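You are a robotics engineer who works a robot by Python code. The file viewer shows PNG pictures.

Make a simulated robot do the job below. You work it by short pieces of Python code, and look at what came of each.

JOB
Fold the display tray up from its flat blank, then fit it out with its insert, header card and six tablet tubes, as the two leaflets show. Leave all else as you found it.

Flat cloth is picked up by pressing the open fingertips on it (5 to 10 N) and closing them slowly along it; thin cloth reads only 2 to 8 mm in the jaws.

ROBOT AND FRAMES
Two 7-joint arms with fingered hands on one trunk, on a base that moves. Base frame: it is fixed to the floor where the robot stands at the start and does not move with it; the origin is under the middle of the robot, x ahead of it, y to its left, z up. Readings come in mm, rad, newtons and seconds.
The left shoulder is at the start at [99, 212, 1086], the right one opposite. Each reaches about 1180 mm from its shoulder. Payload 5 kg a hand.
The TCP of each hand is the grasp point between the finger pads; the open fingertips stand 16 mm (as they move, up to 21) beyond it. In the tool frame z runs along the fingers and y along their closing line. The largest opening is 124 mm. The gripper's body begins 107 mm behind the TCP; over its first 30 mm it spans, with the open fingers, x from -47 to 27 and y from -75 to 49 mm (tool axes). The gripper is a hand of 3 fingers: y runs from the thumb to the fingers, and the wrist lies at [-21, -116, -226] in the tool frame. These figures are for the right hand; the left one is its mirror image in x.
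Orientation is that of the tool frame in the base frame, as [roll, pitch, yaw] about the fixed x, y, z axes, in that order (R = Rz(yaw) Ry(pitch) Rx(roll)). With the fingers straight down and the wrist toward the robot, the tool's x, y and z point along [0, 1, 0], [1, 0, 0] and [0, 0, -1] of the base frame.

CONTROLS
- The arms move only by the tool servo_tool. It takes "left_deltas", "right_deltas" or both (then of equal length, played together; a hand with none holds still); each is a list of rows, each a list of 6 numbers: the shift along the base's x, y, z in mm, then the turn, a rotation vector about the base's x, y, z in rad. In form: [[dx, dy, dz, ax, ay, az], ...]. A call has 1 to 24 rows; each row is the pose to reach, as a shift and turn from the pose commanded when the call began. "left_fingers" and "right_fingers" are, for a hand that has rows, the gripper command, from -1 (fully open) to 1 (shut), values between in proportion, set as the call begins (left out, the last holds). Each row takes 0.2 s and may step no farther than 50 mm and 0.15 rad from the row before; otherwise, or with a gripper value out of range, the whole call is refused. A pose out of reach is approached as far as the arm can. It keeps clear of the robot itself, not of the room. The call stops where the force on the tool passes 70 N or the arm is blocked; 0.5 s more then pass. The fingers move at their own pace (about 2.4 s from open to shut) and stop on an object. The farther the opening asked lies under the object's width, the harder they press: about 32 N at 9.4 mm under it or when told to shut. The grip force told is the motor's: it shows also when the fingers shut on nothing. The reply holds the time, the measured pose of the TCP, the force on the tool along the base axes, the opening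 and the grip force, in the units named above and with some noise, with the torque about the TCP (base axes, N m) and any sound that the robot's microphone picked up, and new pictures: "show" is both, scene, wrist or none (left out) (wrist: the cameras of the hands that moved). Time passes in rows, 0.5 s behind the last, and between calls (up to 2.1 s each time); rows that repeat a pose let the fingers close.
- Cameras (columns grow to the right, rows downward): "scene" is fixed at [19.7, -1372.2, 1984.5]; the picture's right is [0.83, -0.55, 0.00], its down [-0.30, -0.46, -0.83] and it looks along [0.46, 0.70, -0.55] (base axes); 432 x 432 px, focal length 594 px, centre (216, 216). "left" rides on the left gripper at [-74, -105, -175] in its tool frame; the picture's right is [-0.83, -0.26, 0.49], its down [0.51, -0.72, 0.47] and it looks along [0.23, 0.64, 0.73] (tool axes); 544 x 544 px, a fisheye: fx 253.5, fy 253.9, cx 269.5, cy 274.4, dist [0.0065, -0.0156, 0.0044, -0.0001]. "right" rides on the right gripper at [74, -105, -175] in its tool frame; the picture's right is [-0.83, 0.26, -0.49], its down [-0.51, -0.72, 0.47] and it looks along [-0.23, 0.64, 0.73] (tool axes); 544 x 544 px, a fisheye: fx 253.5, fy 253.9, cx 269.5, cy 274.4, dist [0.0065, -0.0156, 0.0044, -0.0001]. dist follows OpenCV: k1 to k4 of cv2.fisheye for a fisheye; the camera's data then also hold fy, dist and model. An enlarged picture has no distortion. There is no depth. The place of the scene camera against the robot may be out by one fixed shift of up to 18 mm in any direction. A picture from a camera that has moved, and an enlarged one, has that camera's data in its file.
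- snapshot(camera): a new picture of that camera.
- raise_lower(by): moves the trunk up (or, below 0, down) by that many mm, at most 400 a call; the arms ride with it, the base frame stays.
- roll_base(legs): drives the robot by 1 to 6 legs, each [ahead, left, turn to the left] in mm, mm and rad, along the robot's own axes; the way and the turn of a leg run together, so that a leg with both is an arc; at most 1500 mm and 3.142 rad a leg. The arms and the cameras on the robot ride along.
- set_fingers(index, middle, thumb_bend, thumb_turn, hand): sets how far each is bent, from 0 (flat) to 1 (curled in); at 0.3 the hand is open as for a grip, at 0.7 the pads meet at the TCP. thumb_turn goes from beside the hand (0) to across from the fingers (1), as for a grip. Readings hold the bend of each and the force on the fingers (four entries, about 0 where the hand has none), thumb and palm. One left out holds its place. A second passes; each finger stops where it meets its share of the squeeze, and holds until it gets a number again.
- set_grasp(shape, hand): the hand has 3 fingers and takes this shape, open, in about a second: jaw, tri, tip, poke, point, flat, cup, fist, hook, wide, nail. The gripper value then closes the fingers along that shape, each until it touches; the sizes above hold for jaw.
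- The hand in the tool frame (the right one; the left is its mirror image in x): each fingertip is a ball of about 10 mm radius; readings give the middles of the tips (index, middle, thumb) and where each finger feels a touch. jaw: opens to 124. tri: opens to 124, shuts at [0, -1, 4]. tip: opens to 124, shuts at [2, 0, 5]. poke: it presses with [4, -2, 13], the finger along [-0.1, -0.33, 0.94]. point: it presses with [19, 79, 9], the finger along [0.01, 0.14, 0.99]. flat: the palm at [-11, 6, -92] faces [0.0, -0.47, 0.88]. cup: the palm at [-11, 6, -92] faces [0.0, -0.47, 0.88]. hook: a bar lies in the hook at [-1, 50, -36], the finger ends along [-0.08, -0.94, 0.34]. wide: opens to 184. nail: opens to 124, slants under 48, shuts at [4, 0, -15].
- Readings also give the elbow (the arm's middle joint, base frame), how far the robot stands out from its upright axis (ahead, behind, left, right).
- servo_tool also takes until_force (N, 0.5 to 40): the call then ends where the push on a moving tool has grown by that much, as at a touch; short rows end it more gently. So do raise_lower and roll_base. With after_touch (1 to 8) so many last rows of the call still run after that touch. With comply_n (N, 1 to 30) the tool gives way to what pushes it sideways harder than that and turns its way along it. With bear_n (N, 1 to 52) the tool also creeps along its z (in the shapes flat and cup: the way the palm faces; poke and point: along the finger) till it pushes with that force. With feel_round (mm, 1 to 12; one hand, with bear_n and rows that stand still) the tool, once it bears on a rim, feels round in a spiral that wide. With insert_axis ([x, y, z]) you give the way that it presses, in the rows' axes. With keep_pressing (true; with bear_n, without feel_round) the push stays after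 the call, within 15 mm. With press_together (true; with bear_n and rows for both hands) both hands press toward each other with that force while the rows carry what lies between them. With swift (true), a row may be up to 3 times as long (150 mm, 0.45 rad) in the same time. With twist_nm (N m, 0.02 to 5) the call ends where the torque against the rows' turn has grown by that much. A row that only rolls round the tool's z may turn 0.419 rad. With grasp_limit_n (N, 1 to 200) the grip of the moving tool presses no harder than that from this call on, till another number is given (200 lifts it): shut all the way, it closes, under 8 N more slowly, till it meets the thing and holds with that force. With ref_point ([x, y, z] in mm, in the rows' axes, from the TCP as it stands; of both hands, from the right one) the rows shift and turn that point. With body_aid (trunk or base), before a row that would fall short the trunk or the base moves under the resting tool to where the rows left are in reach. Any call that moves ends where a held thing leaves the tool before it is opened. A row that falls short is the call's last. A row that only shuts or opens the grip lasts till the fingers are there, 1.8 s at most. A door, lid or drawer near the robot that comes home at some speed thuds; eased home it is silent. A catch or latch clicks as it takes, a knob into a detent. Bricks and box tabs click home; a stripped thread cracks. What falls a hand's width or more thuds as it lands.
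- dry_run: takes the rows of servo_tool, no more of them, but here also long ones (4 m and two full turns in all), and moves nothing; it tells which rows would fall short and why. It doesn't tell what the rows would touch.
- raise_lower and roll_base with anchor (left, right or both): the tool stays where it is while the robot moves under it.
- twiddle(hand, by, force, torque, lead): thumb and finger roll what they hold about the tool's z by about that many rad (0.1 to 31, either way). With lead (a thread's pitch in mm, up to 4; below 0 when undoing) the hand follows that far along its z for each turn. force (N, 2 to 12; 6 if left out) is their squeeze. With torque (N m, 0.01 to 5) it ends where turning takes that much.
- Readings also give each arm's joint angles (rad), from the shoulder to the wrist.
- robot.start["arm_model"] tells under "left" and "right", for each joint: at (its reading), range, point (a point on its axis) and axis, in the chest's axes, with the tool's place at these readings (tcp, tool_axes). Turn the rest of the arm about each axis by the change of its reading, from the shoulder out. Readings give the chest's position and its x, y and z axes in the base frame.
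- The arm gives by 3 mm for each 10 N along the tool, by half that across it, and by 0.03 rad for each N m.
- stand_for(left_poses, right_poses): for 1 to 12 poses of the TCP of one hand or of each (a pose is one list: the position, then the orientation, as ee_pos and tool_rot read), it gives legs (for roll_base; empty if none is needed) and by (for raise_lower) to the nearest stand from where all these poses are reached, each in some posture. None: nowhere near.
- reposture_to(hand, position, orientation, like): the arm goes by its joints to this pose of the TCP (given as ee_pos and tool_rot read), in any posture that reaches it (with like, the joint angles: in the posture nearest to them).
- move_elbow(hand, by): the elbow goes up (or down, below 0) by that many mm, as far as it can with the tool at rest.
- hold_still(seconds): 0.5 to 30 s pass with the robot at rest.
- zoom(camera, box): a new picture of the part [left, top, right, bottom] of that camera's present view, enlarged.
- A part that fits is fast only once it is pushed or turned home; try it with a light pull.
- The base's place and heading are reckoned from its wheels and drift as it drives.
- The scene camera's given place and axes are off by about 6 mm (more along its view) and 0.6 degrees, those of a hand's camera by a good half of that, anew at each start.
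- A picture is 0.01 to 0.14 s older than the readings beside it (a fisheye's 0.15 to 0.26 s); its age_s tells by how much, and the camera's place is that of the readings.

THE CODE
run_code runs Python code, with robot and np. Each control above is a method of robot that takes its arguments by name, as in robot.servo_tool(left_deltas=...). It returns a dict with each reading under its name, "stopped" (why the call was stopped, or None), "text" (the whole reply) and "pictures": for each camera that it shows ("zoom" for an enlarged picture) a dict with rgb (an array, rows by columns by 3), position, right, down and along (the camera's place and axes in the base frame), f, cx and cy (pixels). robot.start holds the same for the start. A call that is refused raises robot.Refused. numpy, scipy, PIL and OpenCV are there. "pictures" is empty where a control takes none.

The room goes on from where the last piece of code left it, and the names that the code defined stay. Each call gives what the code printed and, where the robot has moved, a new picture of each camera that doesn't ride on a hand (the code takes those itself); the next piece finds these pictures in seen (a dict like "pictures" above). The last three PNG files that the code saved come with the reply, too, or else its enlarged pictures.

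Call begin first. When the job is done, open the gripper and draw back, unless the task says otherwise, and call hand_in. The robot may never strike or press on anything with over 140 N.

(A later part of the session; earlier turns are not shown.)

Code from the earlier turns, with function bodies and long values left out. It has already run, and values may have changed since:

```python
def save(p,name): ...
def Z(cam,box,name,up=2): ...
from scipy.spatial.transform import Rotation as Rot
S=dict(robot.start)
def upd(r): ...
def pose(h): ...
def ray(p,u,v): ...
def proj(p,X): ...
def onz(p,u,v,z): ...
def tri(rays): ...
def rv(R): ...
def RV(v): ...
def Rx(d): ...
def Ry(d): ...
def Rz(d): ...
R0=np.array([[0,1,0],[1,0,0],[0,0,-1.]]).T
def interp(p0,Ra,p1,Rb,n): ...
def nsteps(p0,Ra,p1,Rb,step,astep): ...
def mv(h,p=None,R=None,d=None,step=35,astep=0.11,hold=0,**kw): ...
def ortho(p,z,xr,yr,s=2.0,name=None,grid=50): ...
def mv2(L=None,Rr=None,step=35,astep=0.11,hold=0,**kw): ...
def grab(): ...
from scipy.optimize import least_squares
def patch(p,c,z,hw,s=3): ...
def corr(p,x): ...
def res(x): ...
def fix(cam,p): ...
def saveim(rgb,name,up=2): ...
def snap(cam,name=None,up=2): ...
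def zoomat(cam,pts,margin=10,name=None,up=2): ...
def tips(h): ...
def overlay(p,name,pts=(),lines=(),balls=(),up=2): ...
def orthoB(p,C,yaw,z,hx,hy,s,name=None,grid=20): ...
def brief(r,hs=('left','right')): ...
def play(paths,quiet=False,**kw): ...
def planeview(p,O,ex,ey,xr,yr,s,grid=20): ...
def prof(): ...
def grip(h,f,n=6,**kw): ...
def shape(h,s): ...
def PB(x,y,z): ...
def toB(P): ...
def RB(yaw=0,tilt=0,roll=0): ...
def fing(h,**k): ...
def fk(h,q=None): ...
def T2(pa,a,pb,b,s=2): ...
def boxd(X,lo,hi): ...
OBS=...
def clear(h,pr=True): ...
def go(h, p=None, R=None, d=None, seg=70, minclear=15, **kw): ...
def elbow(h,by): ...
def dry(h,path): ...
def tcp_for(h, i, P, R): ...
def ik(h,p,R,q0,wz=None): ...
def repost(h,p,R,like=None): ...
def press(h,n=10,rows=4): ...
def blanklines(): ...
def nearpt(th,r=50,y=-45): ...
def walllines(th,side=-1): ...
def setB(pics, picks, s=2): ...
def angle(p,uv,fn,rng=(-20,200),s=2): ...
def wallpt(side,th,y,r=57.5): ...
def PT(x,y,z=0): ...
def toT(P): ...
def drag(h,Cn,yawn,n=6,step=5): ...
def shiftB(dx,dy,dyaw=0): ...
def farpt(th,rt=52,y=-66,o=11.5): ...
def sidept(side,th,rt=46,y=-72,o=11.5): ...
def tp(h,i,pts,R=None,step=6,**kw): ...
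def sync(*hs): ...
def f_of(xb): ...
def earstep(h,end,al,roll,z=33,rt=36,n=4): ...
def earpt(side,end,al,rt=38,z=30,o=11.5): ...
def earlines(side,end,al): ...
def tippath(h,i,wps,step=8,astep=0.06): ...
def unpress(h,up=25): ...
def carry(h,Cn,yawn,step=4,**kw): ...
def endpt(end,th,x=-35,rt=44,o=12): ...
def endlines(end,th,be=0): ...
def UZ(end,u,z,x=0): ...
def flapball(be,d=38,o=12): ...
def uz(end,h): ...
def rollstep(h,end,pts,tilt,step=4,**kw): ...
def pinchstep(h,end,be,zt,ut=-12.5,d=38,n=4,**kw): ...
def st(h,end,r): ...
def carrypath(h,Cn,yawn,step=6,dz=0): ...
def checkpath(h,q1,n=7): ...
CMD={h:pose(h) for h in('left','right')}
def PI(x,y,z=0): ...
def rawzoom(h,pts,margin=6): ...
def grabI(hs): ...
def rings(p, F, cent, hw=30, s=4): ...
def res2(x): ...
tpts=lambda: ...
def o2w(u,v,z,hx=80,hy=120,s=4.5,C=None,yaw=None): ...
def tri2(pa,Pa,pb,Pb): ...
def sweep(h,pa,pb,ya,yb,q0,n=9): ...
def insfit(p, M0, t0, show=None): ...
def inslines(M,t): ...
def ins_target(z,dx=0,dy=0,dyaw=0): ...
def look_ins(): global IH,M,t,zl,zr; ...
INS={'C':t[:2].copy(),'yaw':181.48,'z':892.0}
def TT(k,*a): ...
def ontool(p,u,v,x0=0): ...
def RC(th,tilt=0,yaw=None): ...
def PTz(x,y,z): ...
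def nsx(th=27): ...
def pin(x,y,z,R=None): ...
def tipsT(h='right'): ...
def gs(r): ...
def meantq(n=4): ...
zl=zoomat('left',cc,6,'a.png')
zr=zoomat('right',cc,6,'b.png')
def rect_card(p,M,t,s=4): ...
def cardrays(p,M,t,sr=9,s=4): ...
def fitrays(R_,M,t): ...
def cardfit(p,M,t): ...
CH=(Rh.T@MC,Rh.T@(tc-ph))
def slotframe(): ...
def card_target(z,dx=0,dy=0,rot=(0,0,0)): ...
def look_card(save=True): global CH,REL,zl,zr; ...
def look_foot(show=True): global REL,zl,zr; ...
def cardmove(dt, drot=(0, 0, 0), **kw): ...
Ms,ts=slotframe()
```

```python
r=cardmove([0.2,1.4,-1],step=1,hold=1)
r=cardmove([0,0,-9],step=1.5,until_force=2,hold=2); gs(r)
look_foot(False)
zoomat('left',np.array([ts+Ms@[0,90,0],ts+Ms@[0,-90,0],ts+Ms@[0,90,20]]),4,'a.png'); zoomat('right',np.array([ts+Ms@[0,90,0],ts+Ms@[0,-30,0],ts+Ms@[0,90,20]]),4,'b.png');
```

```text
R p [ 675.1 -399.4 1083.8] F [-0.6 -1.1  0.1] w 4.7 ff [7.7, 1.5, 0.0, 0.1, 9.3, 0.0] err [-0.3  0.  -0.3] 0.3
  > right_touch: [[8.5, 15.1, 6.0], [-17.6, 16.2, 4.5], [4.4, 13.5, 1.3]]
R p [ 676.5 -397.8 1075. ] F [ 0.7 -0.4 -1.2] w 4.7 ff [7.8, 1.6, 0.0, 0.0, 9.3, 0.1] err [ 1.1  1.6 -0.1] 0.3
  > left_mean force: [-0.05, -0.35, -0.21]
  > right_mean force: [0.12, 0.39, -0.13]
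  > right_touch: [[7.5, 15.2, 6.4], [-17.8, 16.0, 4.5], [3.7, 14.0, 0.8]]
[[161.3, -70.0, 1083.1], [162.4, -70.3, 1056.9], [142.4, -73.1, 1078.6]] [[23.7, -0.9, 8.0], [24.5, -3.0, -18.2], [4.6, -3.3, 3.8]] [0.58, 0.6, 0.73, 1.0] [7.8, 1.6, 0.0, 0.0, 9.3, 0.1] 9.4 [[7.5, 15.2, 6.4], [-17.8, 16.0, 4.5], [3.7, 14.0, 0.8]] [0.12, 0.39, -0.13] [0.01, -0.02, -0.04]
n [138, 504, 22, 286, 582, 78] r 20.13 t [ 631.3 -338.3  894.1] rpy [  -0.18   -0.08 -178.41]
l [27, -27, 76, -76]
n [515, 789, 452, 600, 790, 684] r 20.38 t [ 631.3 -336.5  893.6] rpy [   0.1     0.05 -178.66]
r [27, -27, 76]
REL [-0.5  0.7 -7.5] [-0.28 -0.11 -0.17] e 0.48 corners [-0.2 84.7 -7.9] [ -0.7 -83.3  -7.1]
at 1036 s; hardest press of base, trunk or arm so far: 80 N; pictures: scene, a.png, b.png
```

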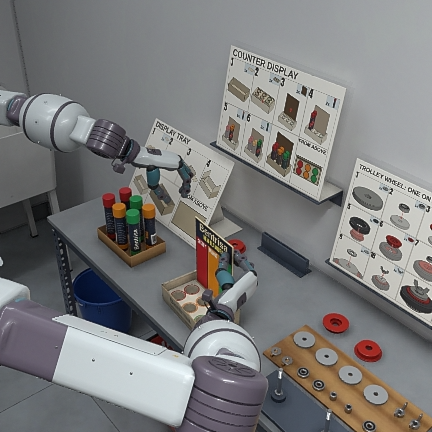

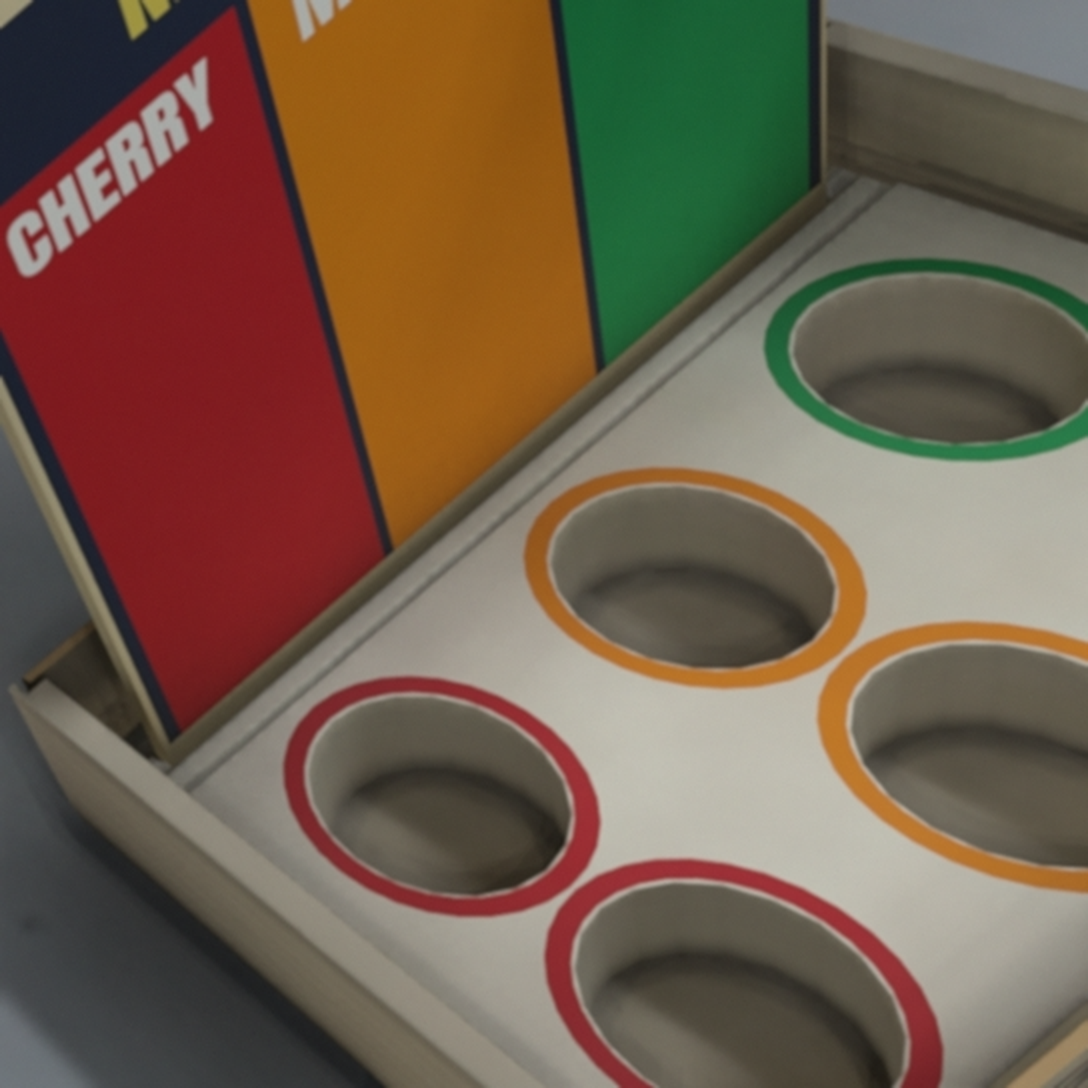

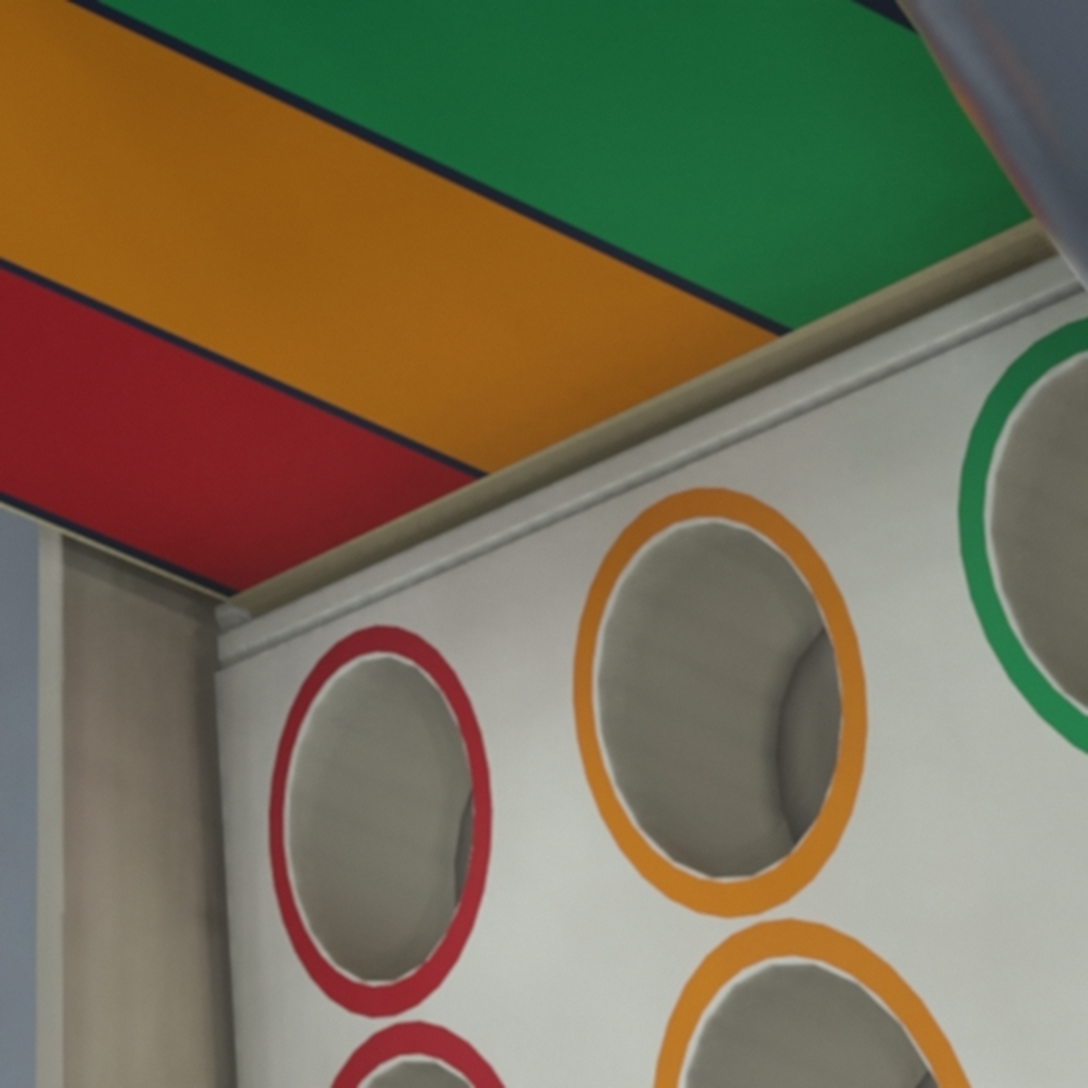

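```python
z0=pose('right')[0][2]
r=cardmove([0,-0.7,-25],step=2,until_force=3,hold=0); gs(r); print('sunk',z0-pose('right')[0][2])
r=meantq(2); gs(r)
ph,Rh=pose('right'); Mc=Rh@CH[0]; tc_=ph+Rh@CH[1]
zr=zoomat('right',np.array([tc_+Mc@[0,y,z] for y in(-84,84) for z in(30,227)]),4); Mc2,tc2,_=cardfit(zr,Mc,tc_); print(tc_.round(1))
zoomat('left',np.array([ts+Ms@[0,90,0],ts+Ms@[0,-90,0],ts+Ms@[0,90,20]]),4,'a.png'); zoomat('right',np.array([ts+Ms@[0,90,0],ts+Ms@[0,-30,0],ts+Ms@[0,90,20]]),4,'b.png');
```

```text
R p [ 676.5 -400.1 1060.7] F [-0.2  0.2  0.6] w 4.7 ff [7.8, 1.3, 0.1, 0.0, 9.3, 0.0] err [ 1.   0.  10.6] 0.2
STOPPED stopped in row 9 (right hand): the force on the tool changed by as much as was asked; the commanded pose now lies on the row's line, as far along as the tool got
  > right_touch: [[8.7, 15.2, 6.3], [-17.0, 15.9, 4.3], [4.8, 13.7, 0.8]]
  > stopped in row 9 (right hand): the force on the tool changed by as much as was asked; the commanded pose now lies on the row's line, as far along as the tool got
[[161.1, -72.4, 1070.0], [162.1, -72.7, 1042.6], [142.2, -75.3, 1064.3]] [[23.7, -1.1, 9.1], [24.5, -3.0, -18.2], [4.6, -3.3, 3.8]] [0.58, 0.6, 0.73, 1.0] [7.8, 1.3, 0.1, 0.0, 9.3, 0.0] 9.1 [[8.7, 15.2, 6.3], [-17.0, 15.9, 4.3], [4.8, 13.7, 0.8]] [0.12, 0.39, -0.13] [0.05, 0.02, -0.01]
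sunk 14.299999999999955
tq [ 0.01 -0.03  0.01]
[[159.6, -71.4, 1071.4], [160.6, -71.6, 1044.1], [140.7, -74.3, 1065.8]] [[23.7, -1.1, 9.1], [24.5, -3.0, -18.2], [4.6, -3.3, 3.8]] [0.58, 0.6, 0.73, 1.0] [7.7, 1.6, 0.0, 0.0, 9.3, 0.0] 9.2 [[8.6, 14.6, 6.2], [-18.4, 15.9, 3.9], [3.9, 13.0, 0.7]] [-0.08, -0.55, 0.51] [-0.02, -0.05, 0.0]
card n 11 e 0.46 [ 688.5 -327.4  872.1] [ 0.76 -0.67  2.05]
[ 684.9 -334.   872.9]
at 1040 s; hardest press of base, trunk or arm so far: 80 N; pictures: scene, a.png, b.png
```

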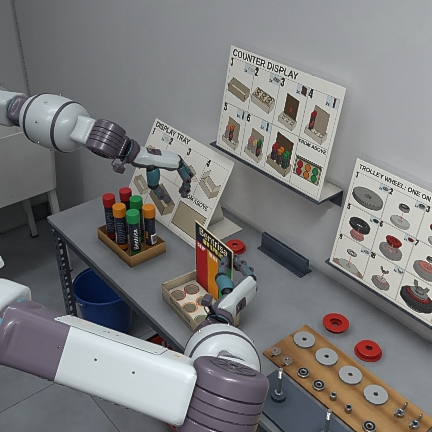

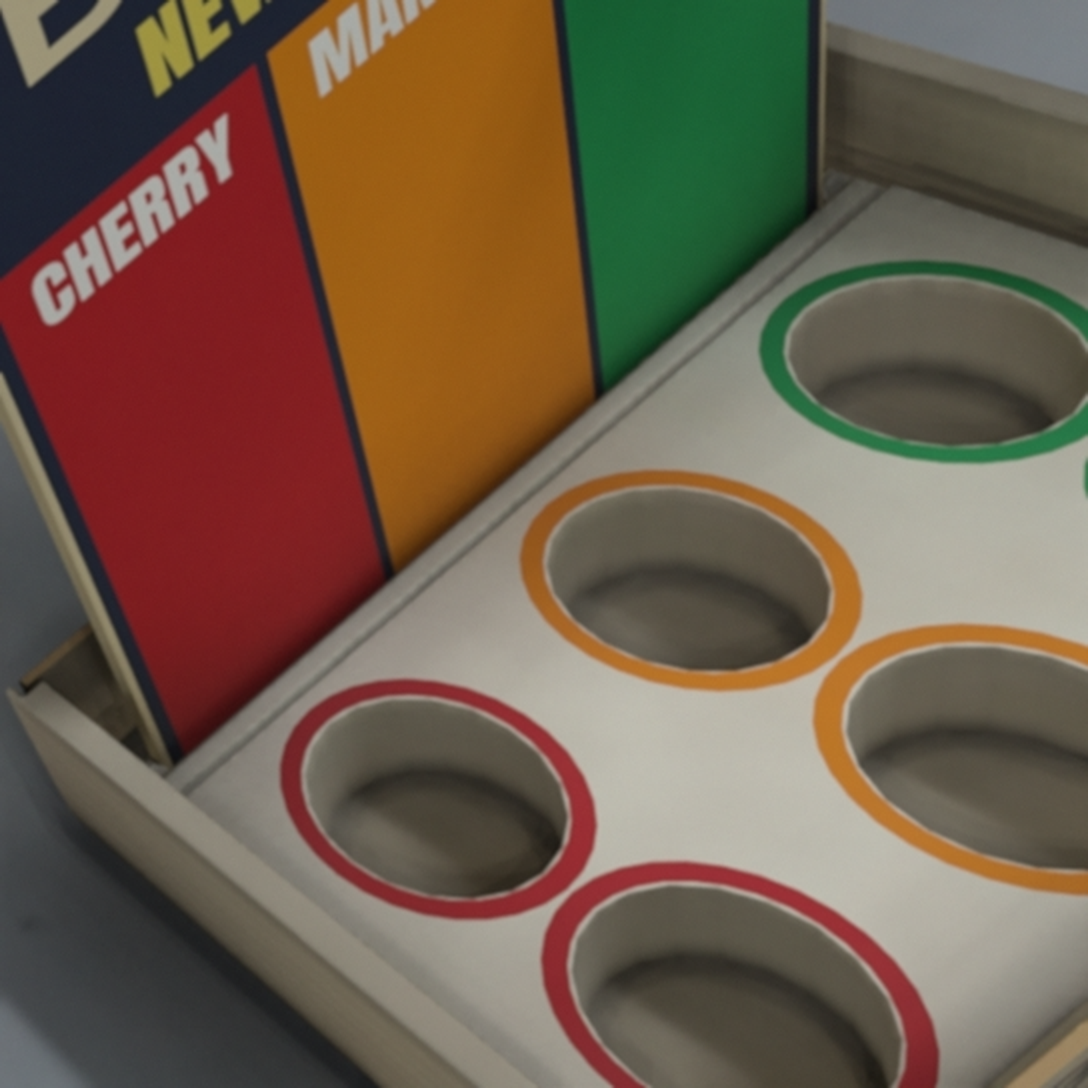

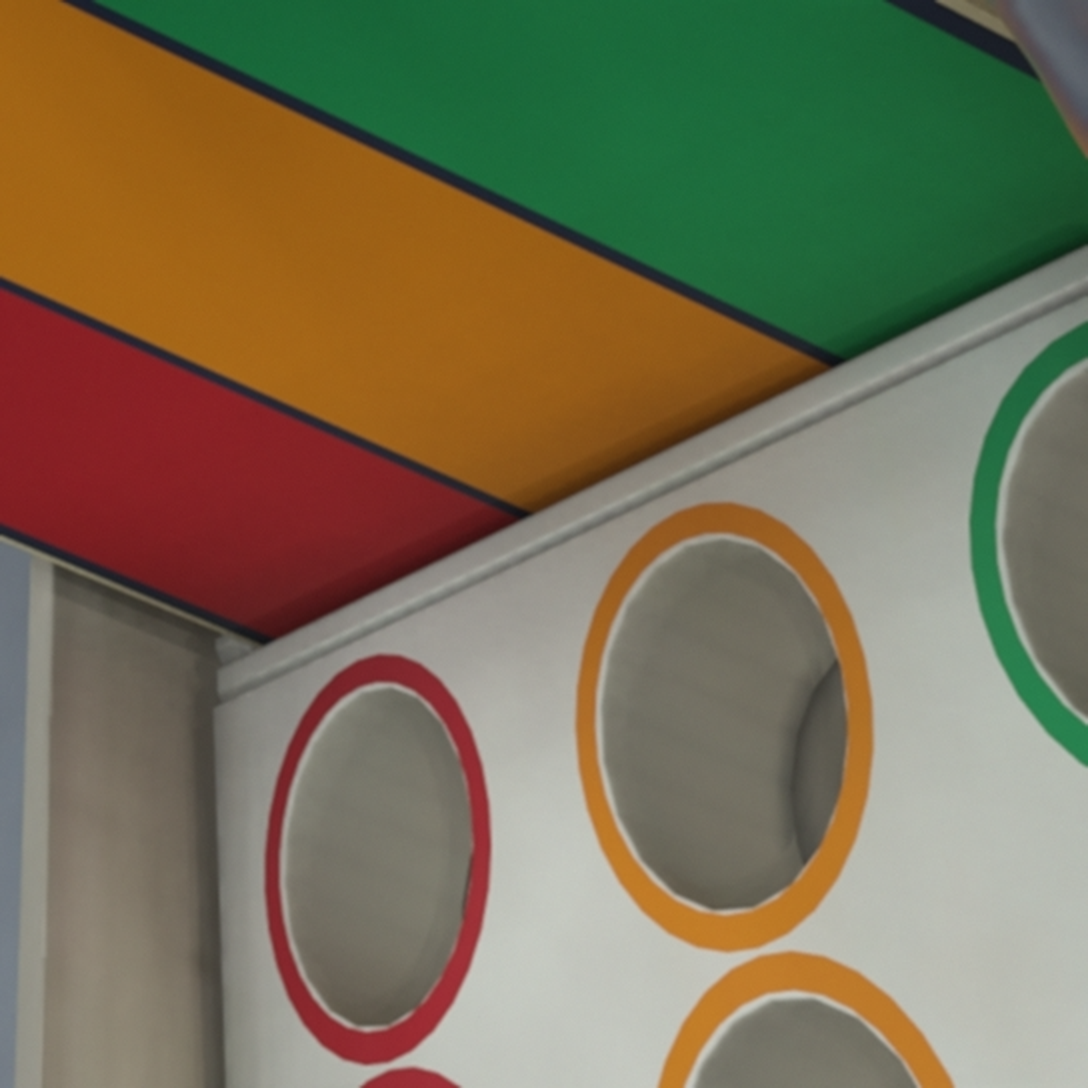

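```python
sync('right'); z0=pose('right')[0][2]
r=mv('right',d=[0,0,-6],step=1,until_force=6); print('sunk',z0-pose('right')[0][2],S['right_ft_torque'])
sync('right'); r=mv('right',d=[0,0,0.5],hold=1); print(S['right_ft_force'])
r=fing('right',index=0.45,middle=0.45,thumb_bend=0.6); r=upd(robot.hold_still(seconds=1.0)); print(S['right_fingertips'],S['right_finger forces'])
r=mv('right',d=[2,-45,0],step=8,until_force=3)
r=mv('right',d=[-30,-40,30],step=15)
P=np.array([tc_+Mc@[0,y,z] for y in(-84,84) for z in(0,227)]+[PI(x,y,0) for x in(-64,47) for y in(-88,88)])
zoomat('left',P,4,'a.png'); zoomat('right',P,4,'b.png');
```

```text
R p [ 674.2 -399.3 1059.8] F [-1.   0.   2.1] w 4.9 ff [7.8, 1.2, 0.0, 0.0, 9.1, 0.0] err [-0.7 -0.1  3.6] 0.4
STOPPED stopped in row 5 (right hand): the force on the tool changed by as much as was asked; the commanded pose now lies on the row's line, as far along as the tool got
  > right_touch: [[8.9, 15.4, 6.0], [-16.0, 16.4, 3.6], [5.5, 14.9, 0.5]]
  > stopped in row 5 (right hand): the force on the tool changed by as much as was asked; the commanded pose now lies on the row's line, as far along as the tool got
sunk 2.400000000000091 [-0.02, 0.0, 0.03]
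R p [ 674.1 -399.4 1059.8] F [-0.3 -1.   0.9] w 4.9 ff [7.7, 1.3, 0.1, 0.0, 9.1, 0.0] err [ 0.   0.  -0.5] 0.0
  > right_touch: [[9.5, 15.6, 7.1], [-18.1, 16.0, 4.0], [5.5, 14.0, 1.0]]
[-0.3, -1.0, 0.9]
[0.45, 0.45, 0.6, 1.0] [[8.7, 48.7, 4.5], [-15.8, 49.1, 4.3], [0.8, -26.3, 4.3]]
[[8.7, 48.7, 4.5], [-15.8, 49.1, 4.3], [0.8, -26.3, 4.3]] [0.0, 0.0, 0.0, 0.0, 0.0, 0.1]
R p [ 675.6 -444.5 1061.2] F [ 0.4 -0.8 -0.4] w 60.1 ff [0.0, 0.0, 0.0, 0.0, 0.0, 0.0] err [-0.5 -0.1  0.9] 0.0
R p [ 646.5 -485.2 1090.4] F [-0.2 -0.7 -0.2] w 60.1 ff [0.0, 0.0, 0.0, 0.0, 0.0, 0.0] err [ 0.4 -0.8  0.1] 0.1
at 1049 s; hardest press of base, trunk or arm so far: 80 N; pictures: scene, a.png, b.png
```

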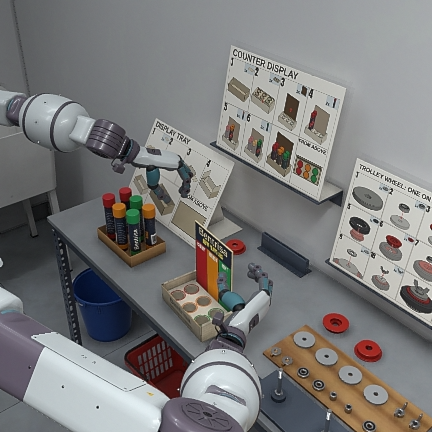

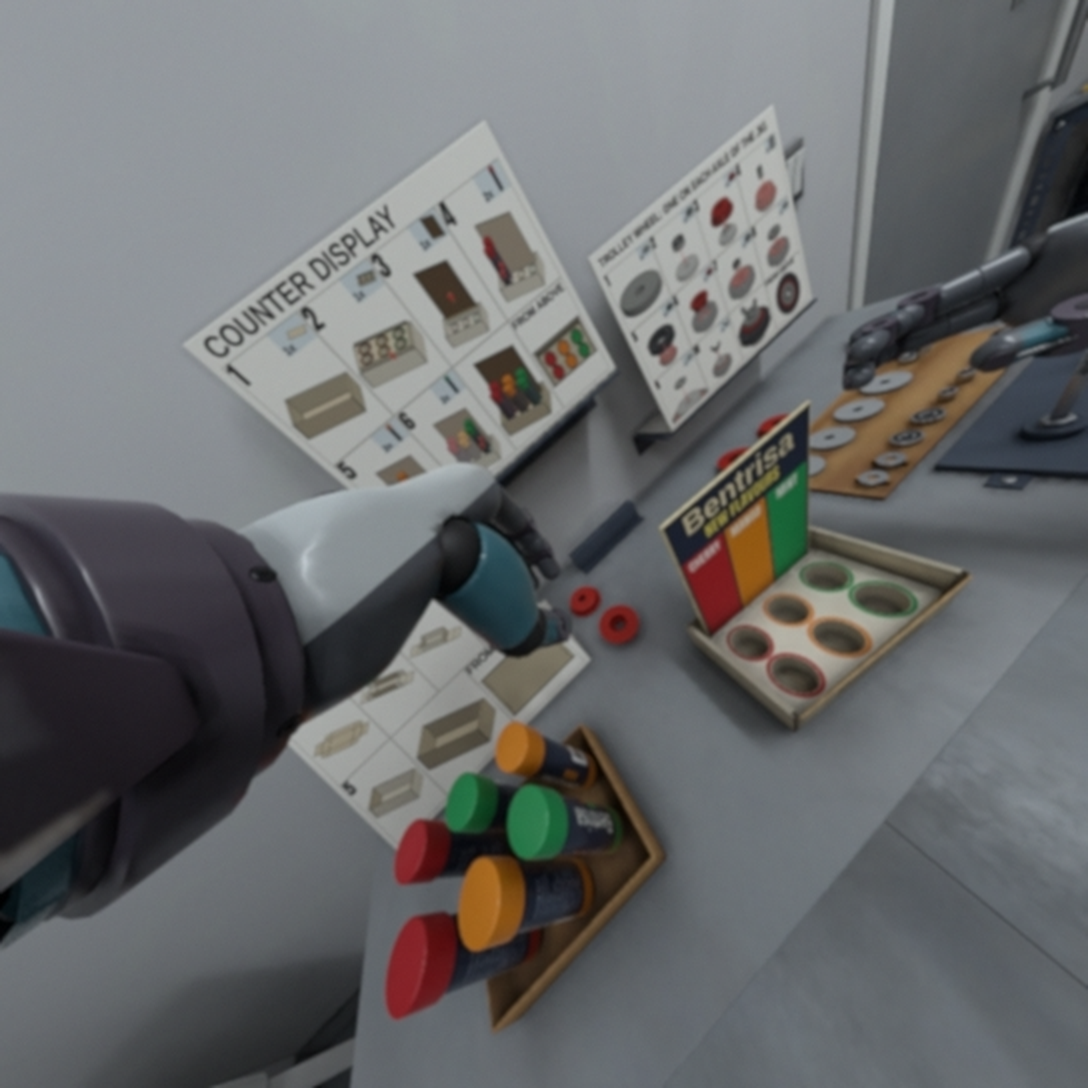

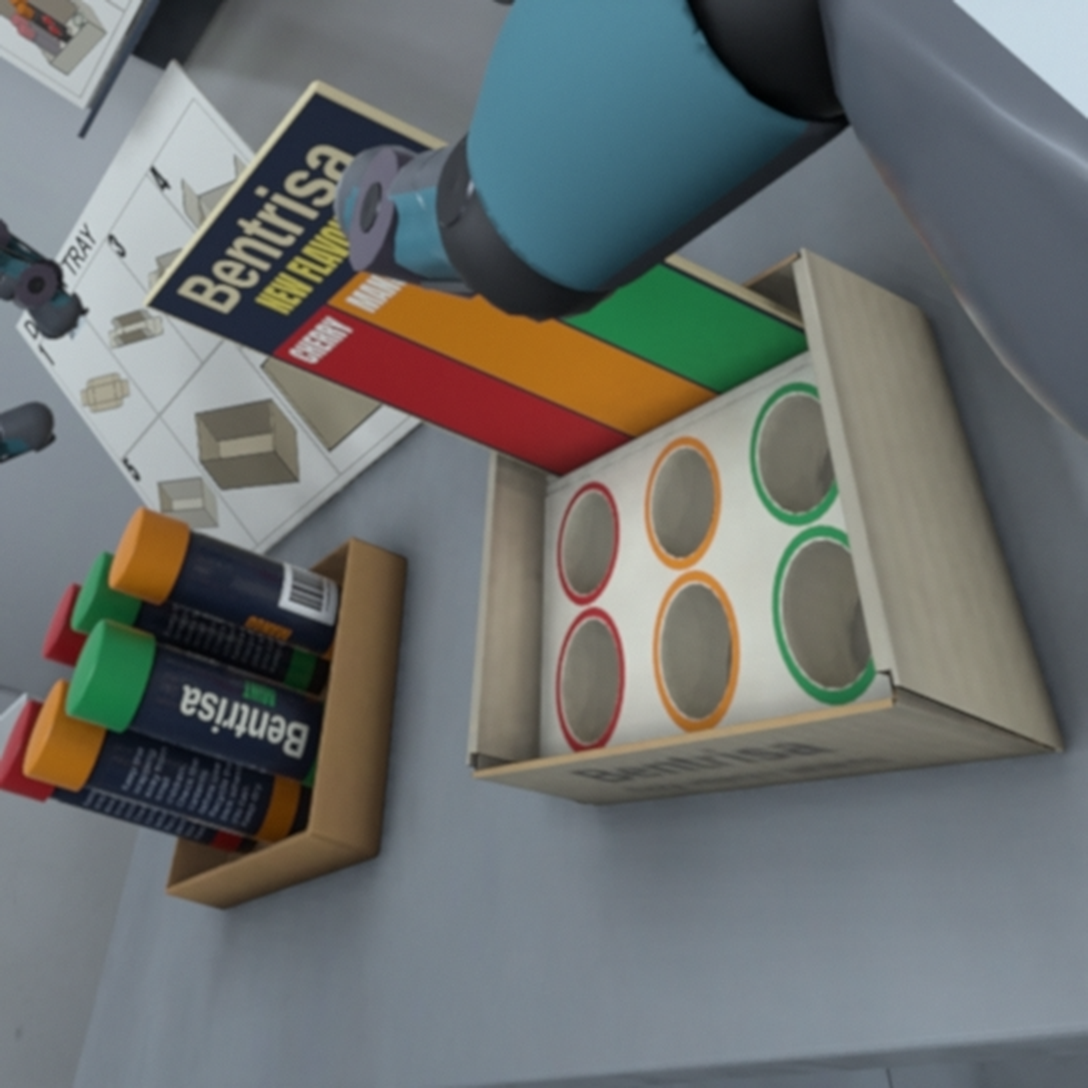

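```python
OBS['card']=([678,-424,860],[696,-250,1102])
sync('right','left')
r=go('right',[630,-560,1130],seg=50)
pob=np.array([615,-575,1090.]); Rob=Rz(45)@R0
q,e=ik('right',pob,Rob,np.array([1.6,0.9,-1.5,2.0,1.2,-0.9,0.3]),wz=1280); print(q.round(2),e); checkpath('right',q,6)
```

```text
R p [ 629.9 -559.6 1130.4] F [-0.3  0.8 -0.8] w 60.1 ff [0.0, 0.0, 0.0, 0.0, 0.0, 0.0] err [-0.1  0.4  0.4] 0.2
right clear axles 92 elbow [164.1, -991.6, 1313.5] q [ 1.81  1.35 -2.09  2.04  1.39  0.53  1.52]
[ 1.51  1.22 -1.22  2.07  1.46 -1.    0.04] 0.013555894429766782
elb [ 166. -992. 1314.] wr [ 470. -752. 1098.] tcp [ 631. -558. 1132.] cam [ 491. -711. 1196.]
elb [ 180. -988. 1310.] wr [ 497. -730. 1139.] tcp [ 646. -526. 1109.] cam [ 508. -655. 1217.]
elb [ 192. -984. 1305.] wr [ 519. -711. 1182.] tcp [ 650. -513. 1090.] cam [ 516. -613. 1229.]
elb [ 203. -979. 1299.] wr [ 534. -694. 1226.] tcp [ 645. -518. 1079.] cam [ 513. -588. 1237.]
elb [ 213. -974. 1292.] wr [ 544. -680. 1271.] tcp [ 632. -540. 1078.] cam [ 503. -583. 1247.]
elb [ 222. -970. 1284.] wr [ 548. -672. 1316.] tcp [ 615. -575. 1090.] cam [ 488. -597. 1265.]
at 1052 s; hardest press of base, trunk or arm so far: 80 N; pictures: scene
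```

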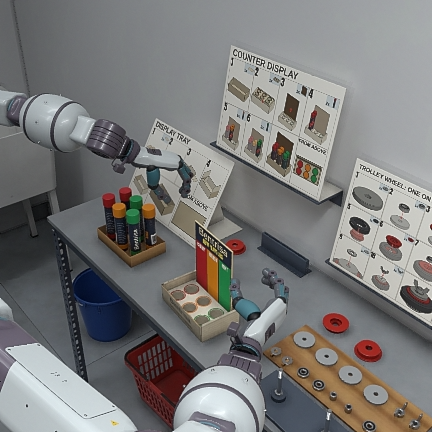

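```python
r=repost('right',pob,Rob,like=q); shape('right','jaw'); sync('right'); grip('right',0.6,n=2,quiet=True)
TUB={'rA':[607,115],'rB':[666,120],'gB':[672,57],'oA':[608,45],'gA':[628,-10],'oB':[682,-8]}
tb=np.array([[x,y,z] for x in(575,715) for y in(-40,150) for z in(1030,960)])
r=go('left',[660,20,1140],Rz(-40)@R0,seg=50); r=mv('left',hold=2,quiet=True)
v1=zoomat('left',tb,6,'a.png')
r=go('left',[640,40,1140],Rz(-110)@R0,seg=50); r=mv('left',hold=2,quiet=True)
v2=zoomat('left',tb,6,'b.png'); v3=zoomat('right',np.vstack([tb,[[640,50,860]]]),4,'c.png')
```

```text
R p [ 614.9 -575.6 1090.3] F [0.4 0.1 0.1] w 60.1 ff [0.0, 0.1, 0.0, 0.0, 0.0, 0.1] err [-0.1 -0.6  0.3] 0.3
right clear card 242 elbow [221.8, -971.6, 1279.9] q [ 1.5   1.22 -1.2   2.07  1.46 -1.01  0.04]
L p [ 659.9   19.8 1140.4] F [-0.9 -0.8  0.5] w 29.4 ff [0.1, 0.0, 0.0, 0.1, 0.0, 0.0] err [-0.1 -0.2  0.4] 0.4
left clear tube0 222 elbow [205.9, 338.3, 1353.4] q [ 1.94  1.28 -1.62  1.9   1.67 -0.95 -0.09]
L p [ 641.5   38.6 1139. ] F [ 0.8 -0.5  0.1] w 29.4 ff [0.1, 0.1, 0.0, 0.0, 0.1, 0.1] err [ 1.5 -1.4 -1. ] 0.2
left clear shelf 192 elbow [286.9, 300.1, 1342.1] q [ 1.9   1.1  -1.56  1.54  2.23 -1.55 -1.46]
at 1068 s; hardest press of base, trunk or arm so far: 80 N; pictures: scene, a.png, b.png, c.png
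```

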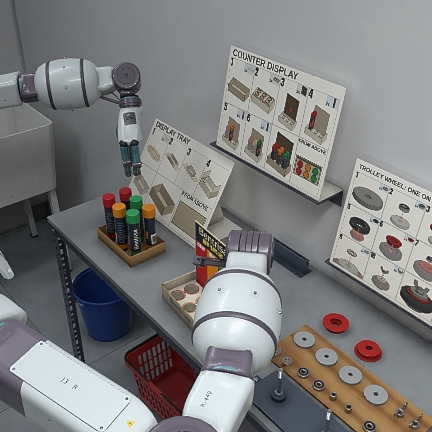

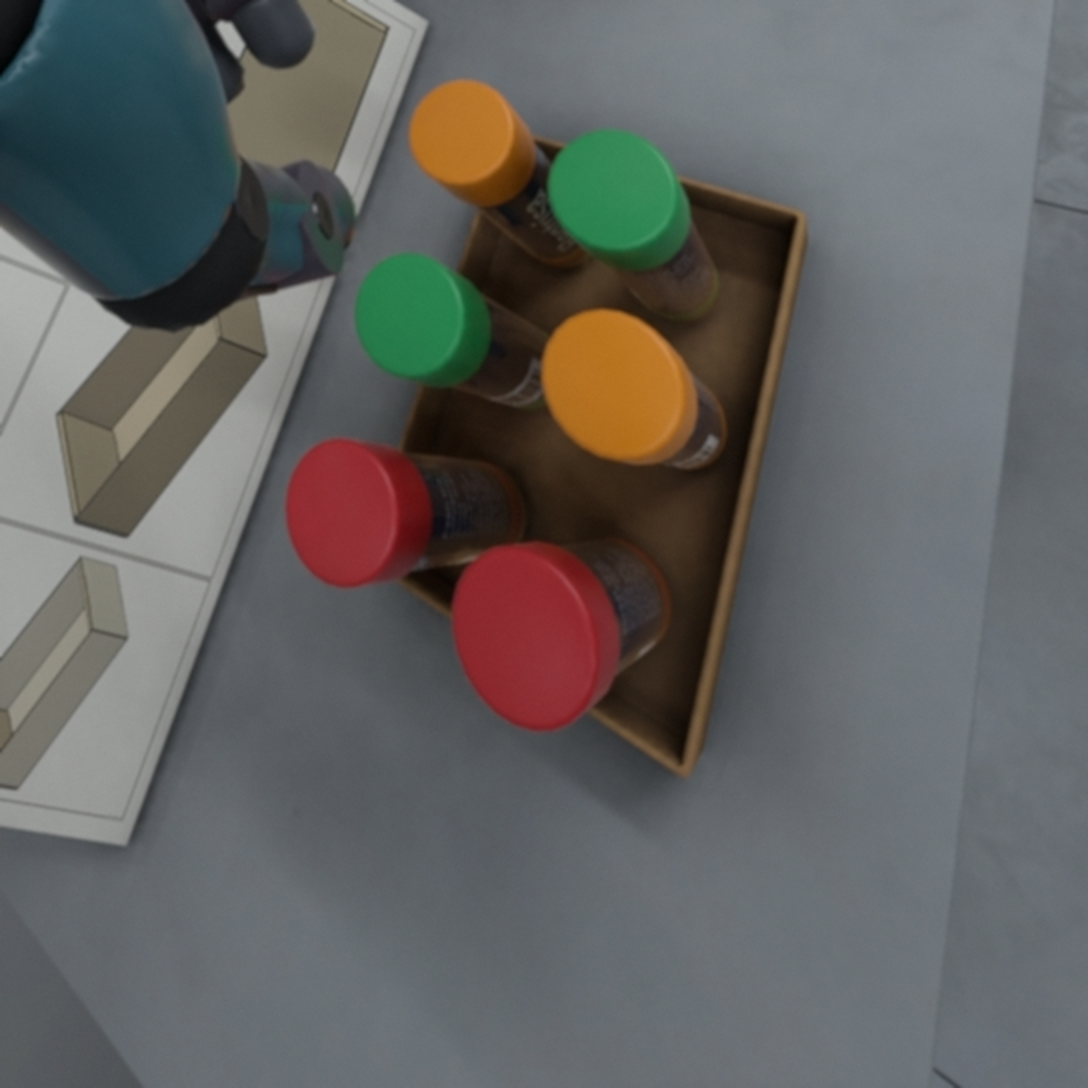

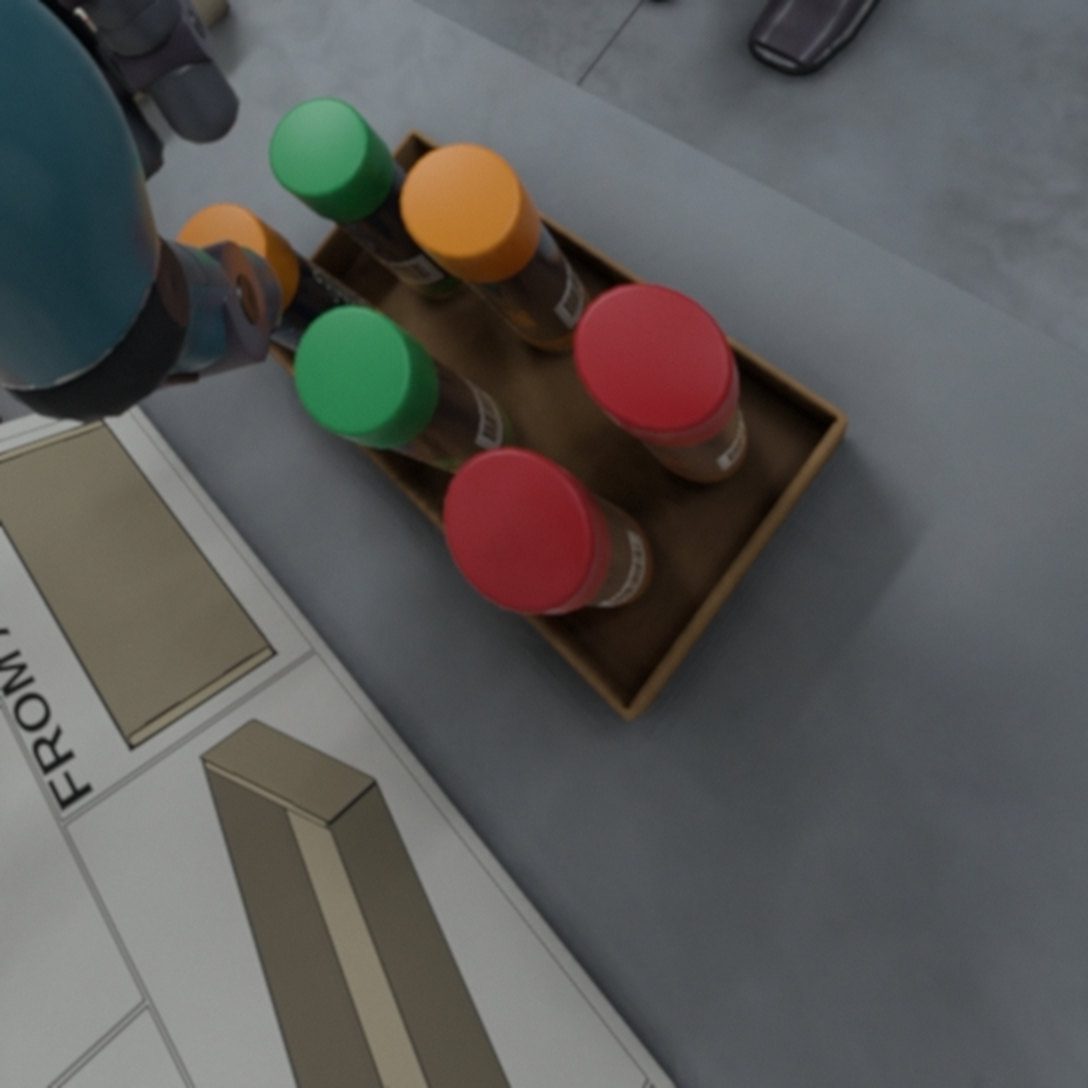

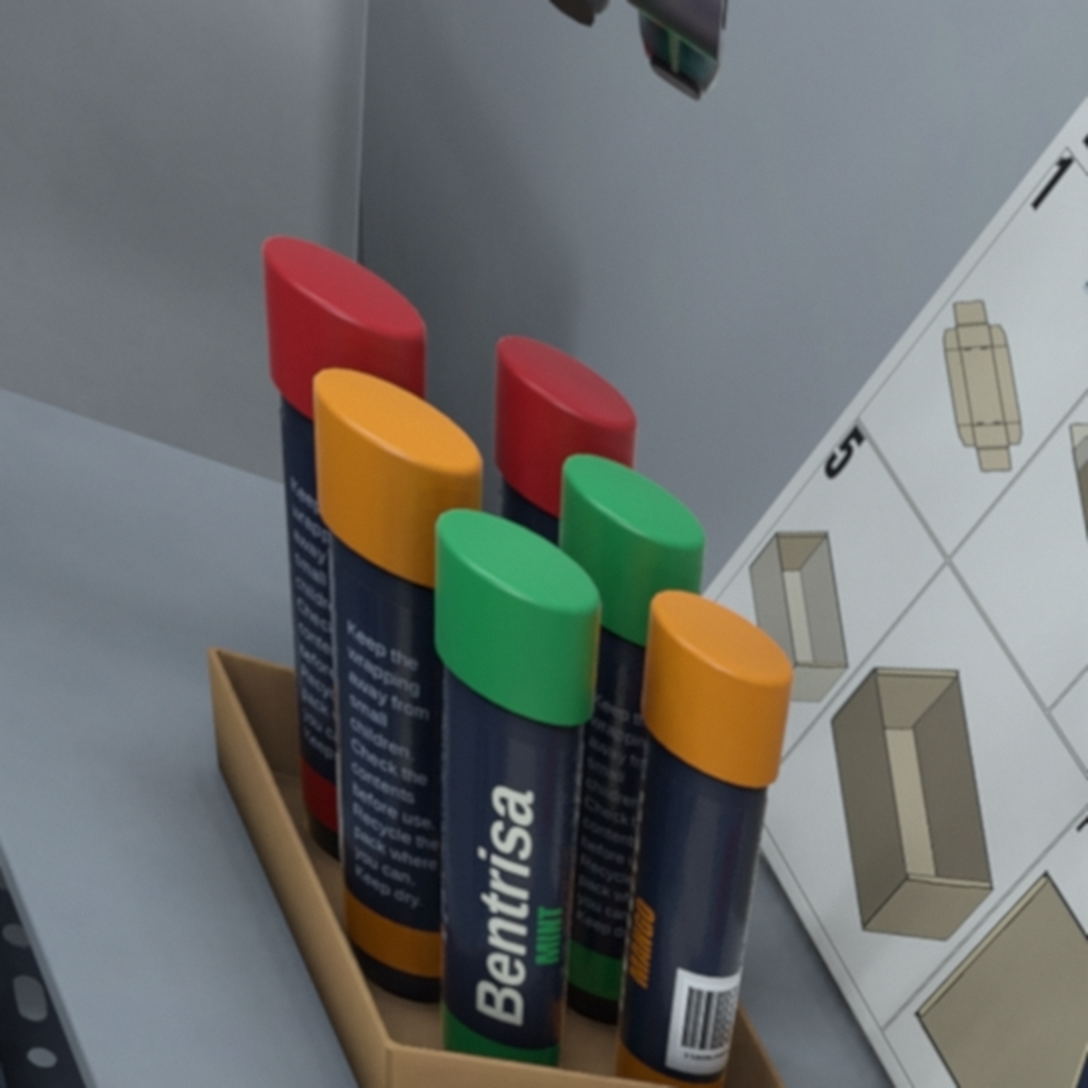

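```python
cap={'rA':[(530,637),(652,356),(346,285)],'rB':[(344,513),(520,531),(567,381)],'gB':[(413,316),(353,371),(633,501)],'oA':[(610,385),(464,201),(398,421)],'gA':[(611,191),(321,148),(519,561)],'oB':[(463,133),None,(721,638)]}
for k,v in cap.items():
    rs=[ray(p,a[0]/2,a[1]/2) for p,a in zip((v1,v2,v3),v) if a]
    X,e=tri(rs); X2=tri(rs[:2])[0]; print(k,X.round(1),np.round(e,1),X2.round(1)); TUB[k]=X
def circ(c,r,n=20): return [(c+r*np.array([np.cos(a),np.sin(a),0]),c+r*np.array([np.cos(a+2*np.pi/n),np.sin(a+2*np.pi/n),0])) for a in np.linspace(0,2*np.pi,n,endpoint=False)]
L=sum([circ(X,18.5)+circ(X-[0,0,26],18.5)+circ(np.array([X[0],X[1],863]),17) for X in TUB.values()],[])
overlay(v1,'a.png',lines=L); overlay(v3,'b.png',lines=L)
```

```text
rA [ 588.2  107.8 1020. ] [2.  1.8 0.9] [ 588.5  107.8 1012.5]
rB [ 648.2  113.6 1019.5] [1.7 1.7 1. ] [ 650.1  113.7 1012.4]
gB [ 654.    51.1 1019.4] [1.8 2.2 1.2] [ 656.5   49.7 1011.7]
oA [ 590.5   39.  1019.5] [1.2 1.3 0.9] [ 591.2   38.  1014.7]
gA [ 610.3  -14.  1019.5] [1.5 1.7 1. ] [ 611.5  -16.6 1013. ]
oB [ 662.9  -14.3 1020.7] [0.2 0.2] [ 662.9  -14.3 1020.7]
at 1068 s; hardest press of base, trunk or arm so far: 80 N; pictures: a.png, b.png
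```

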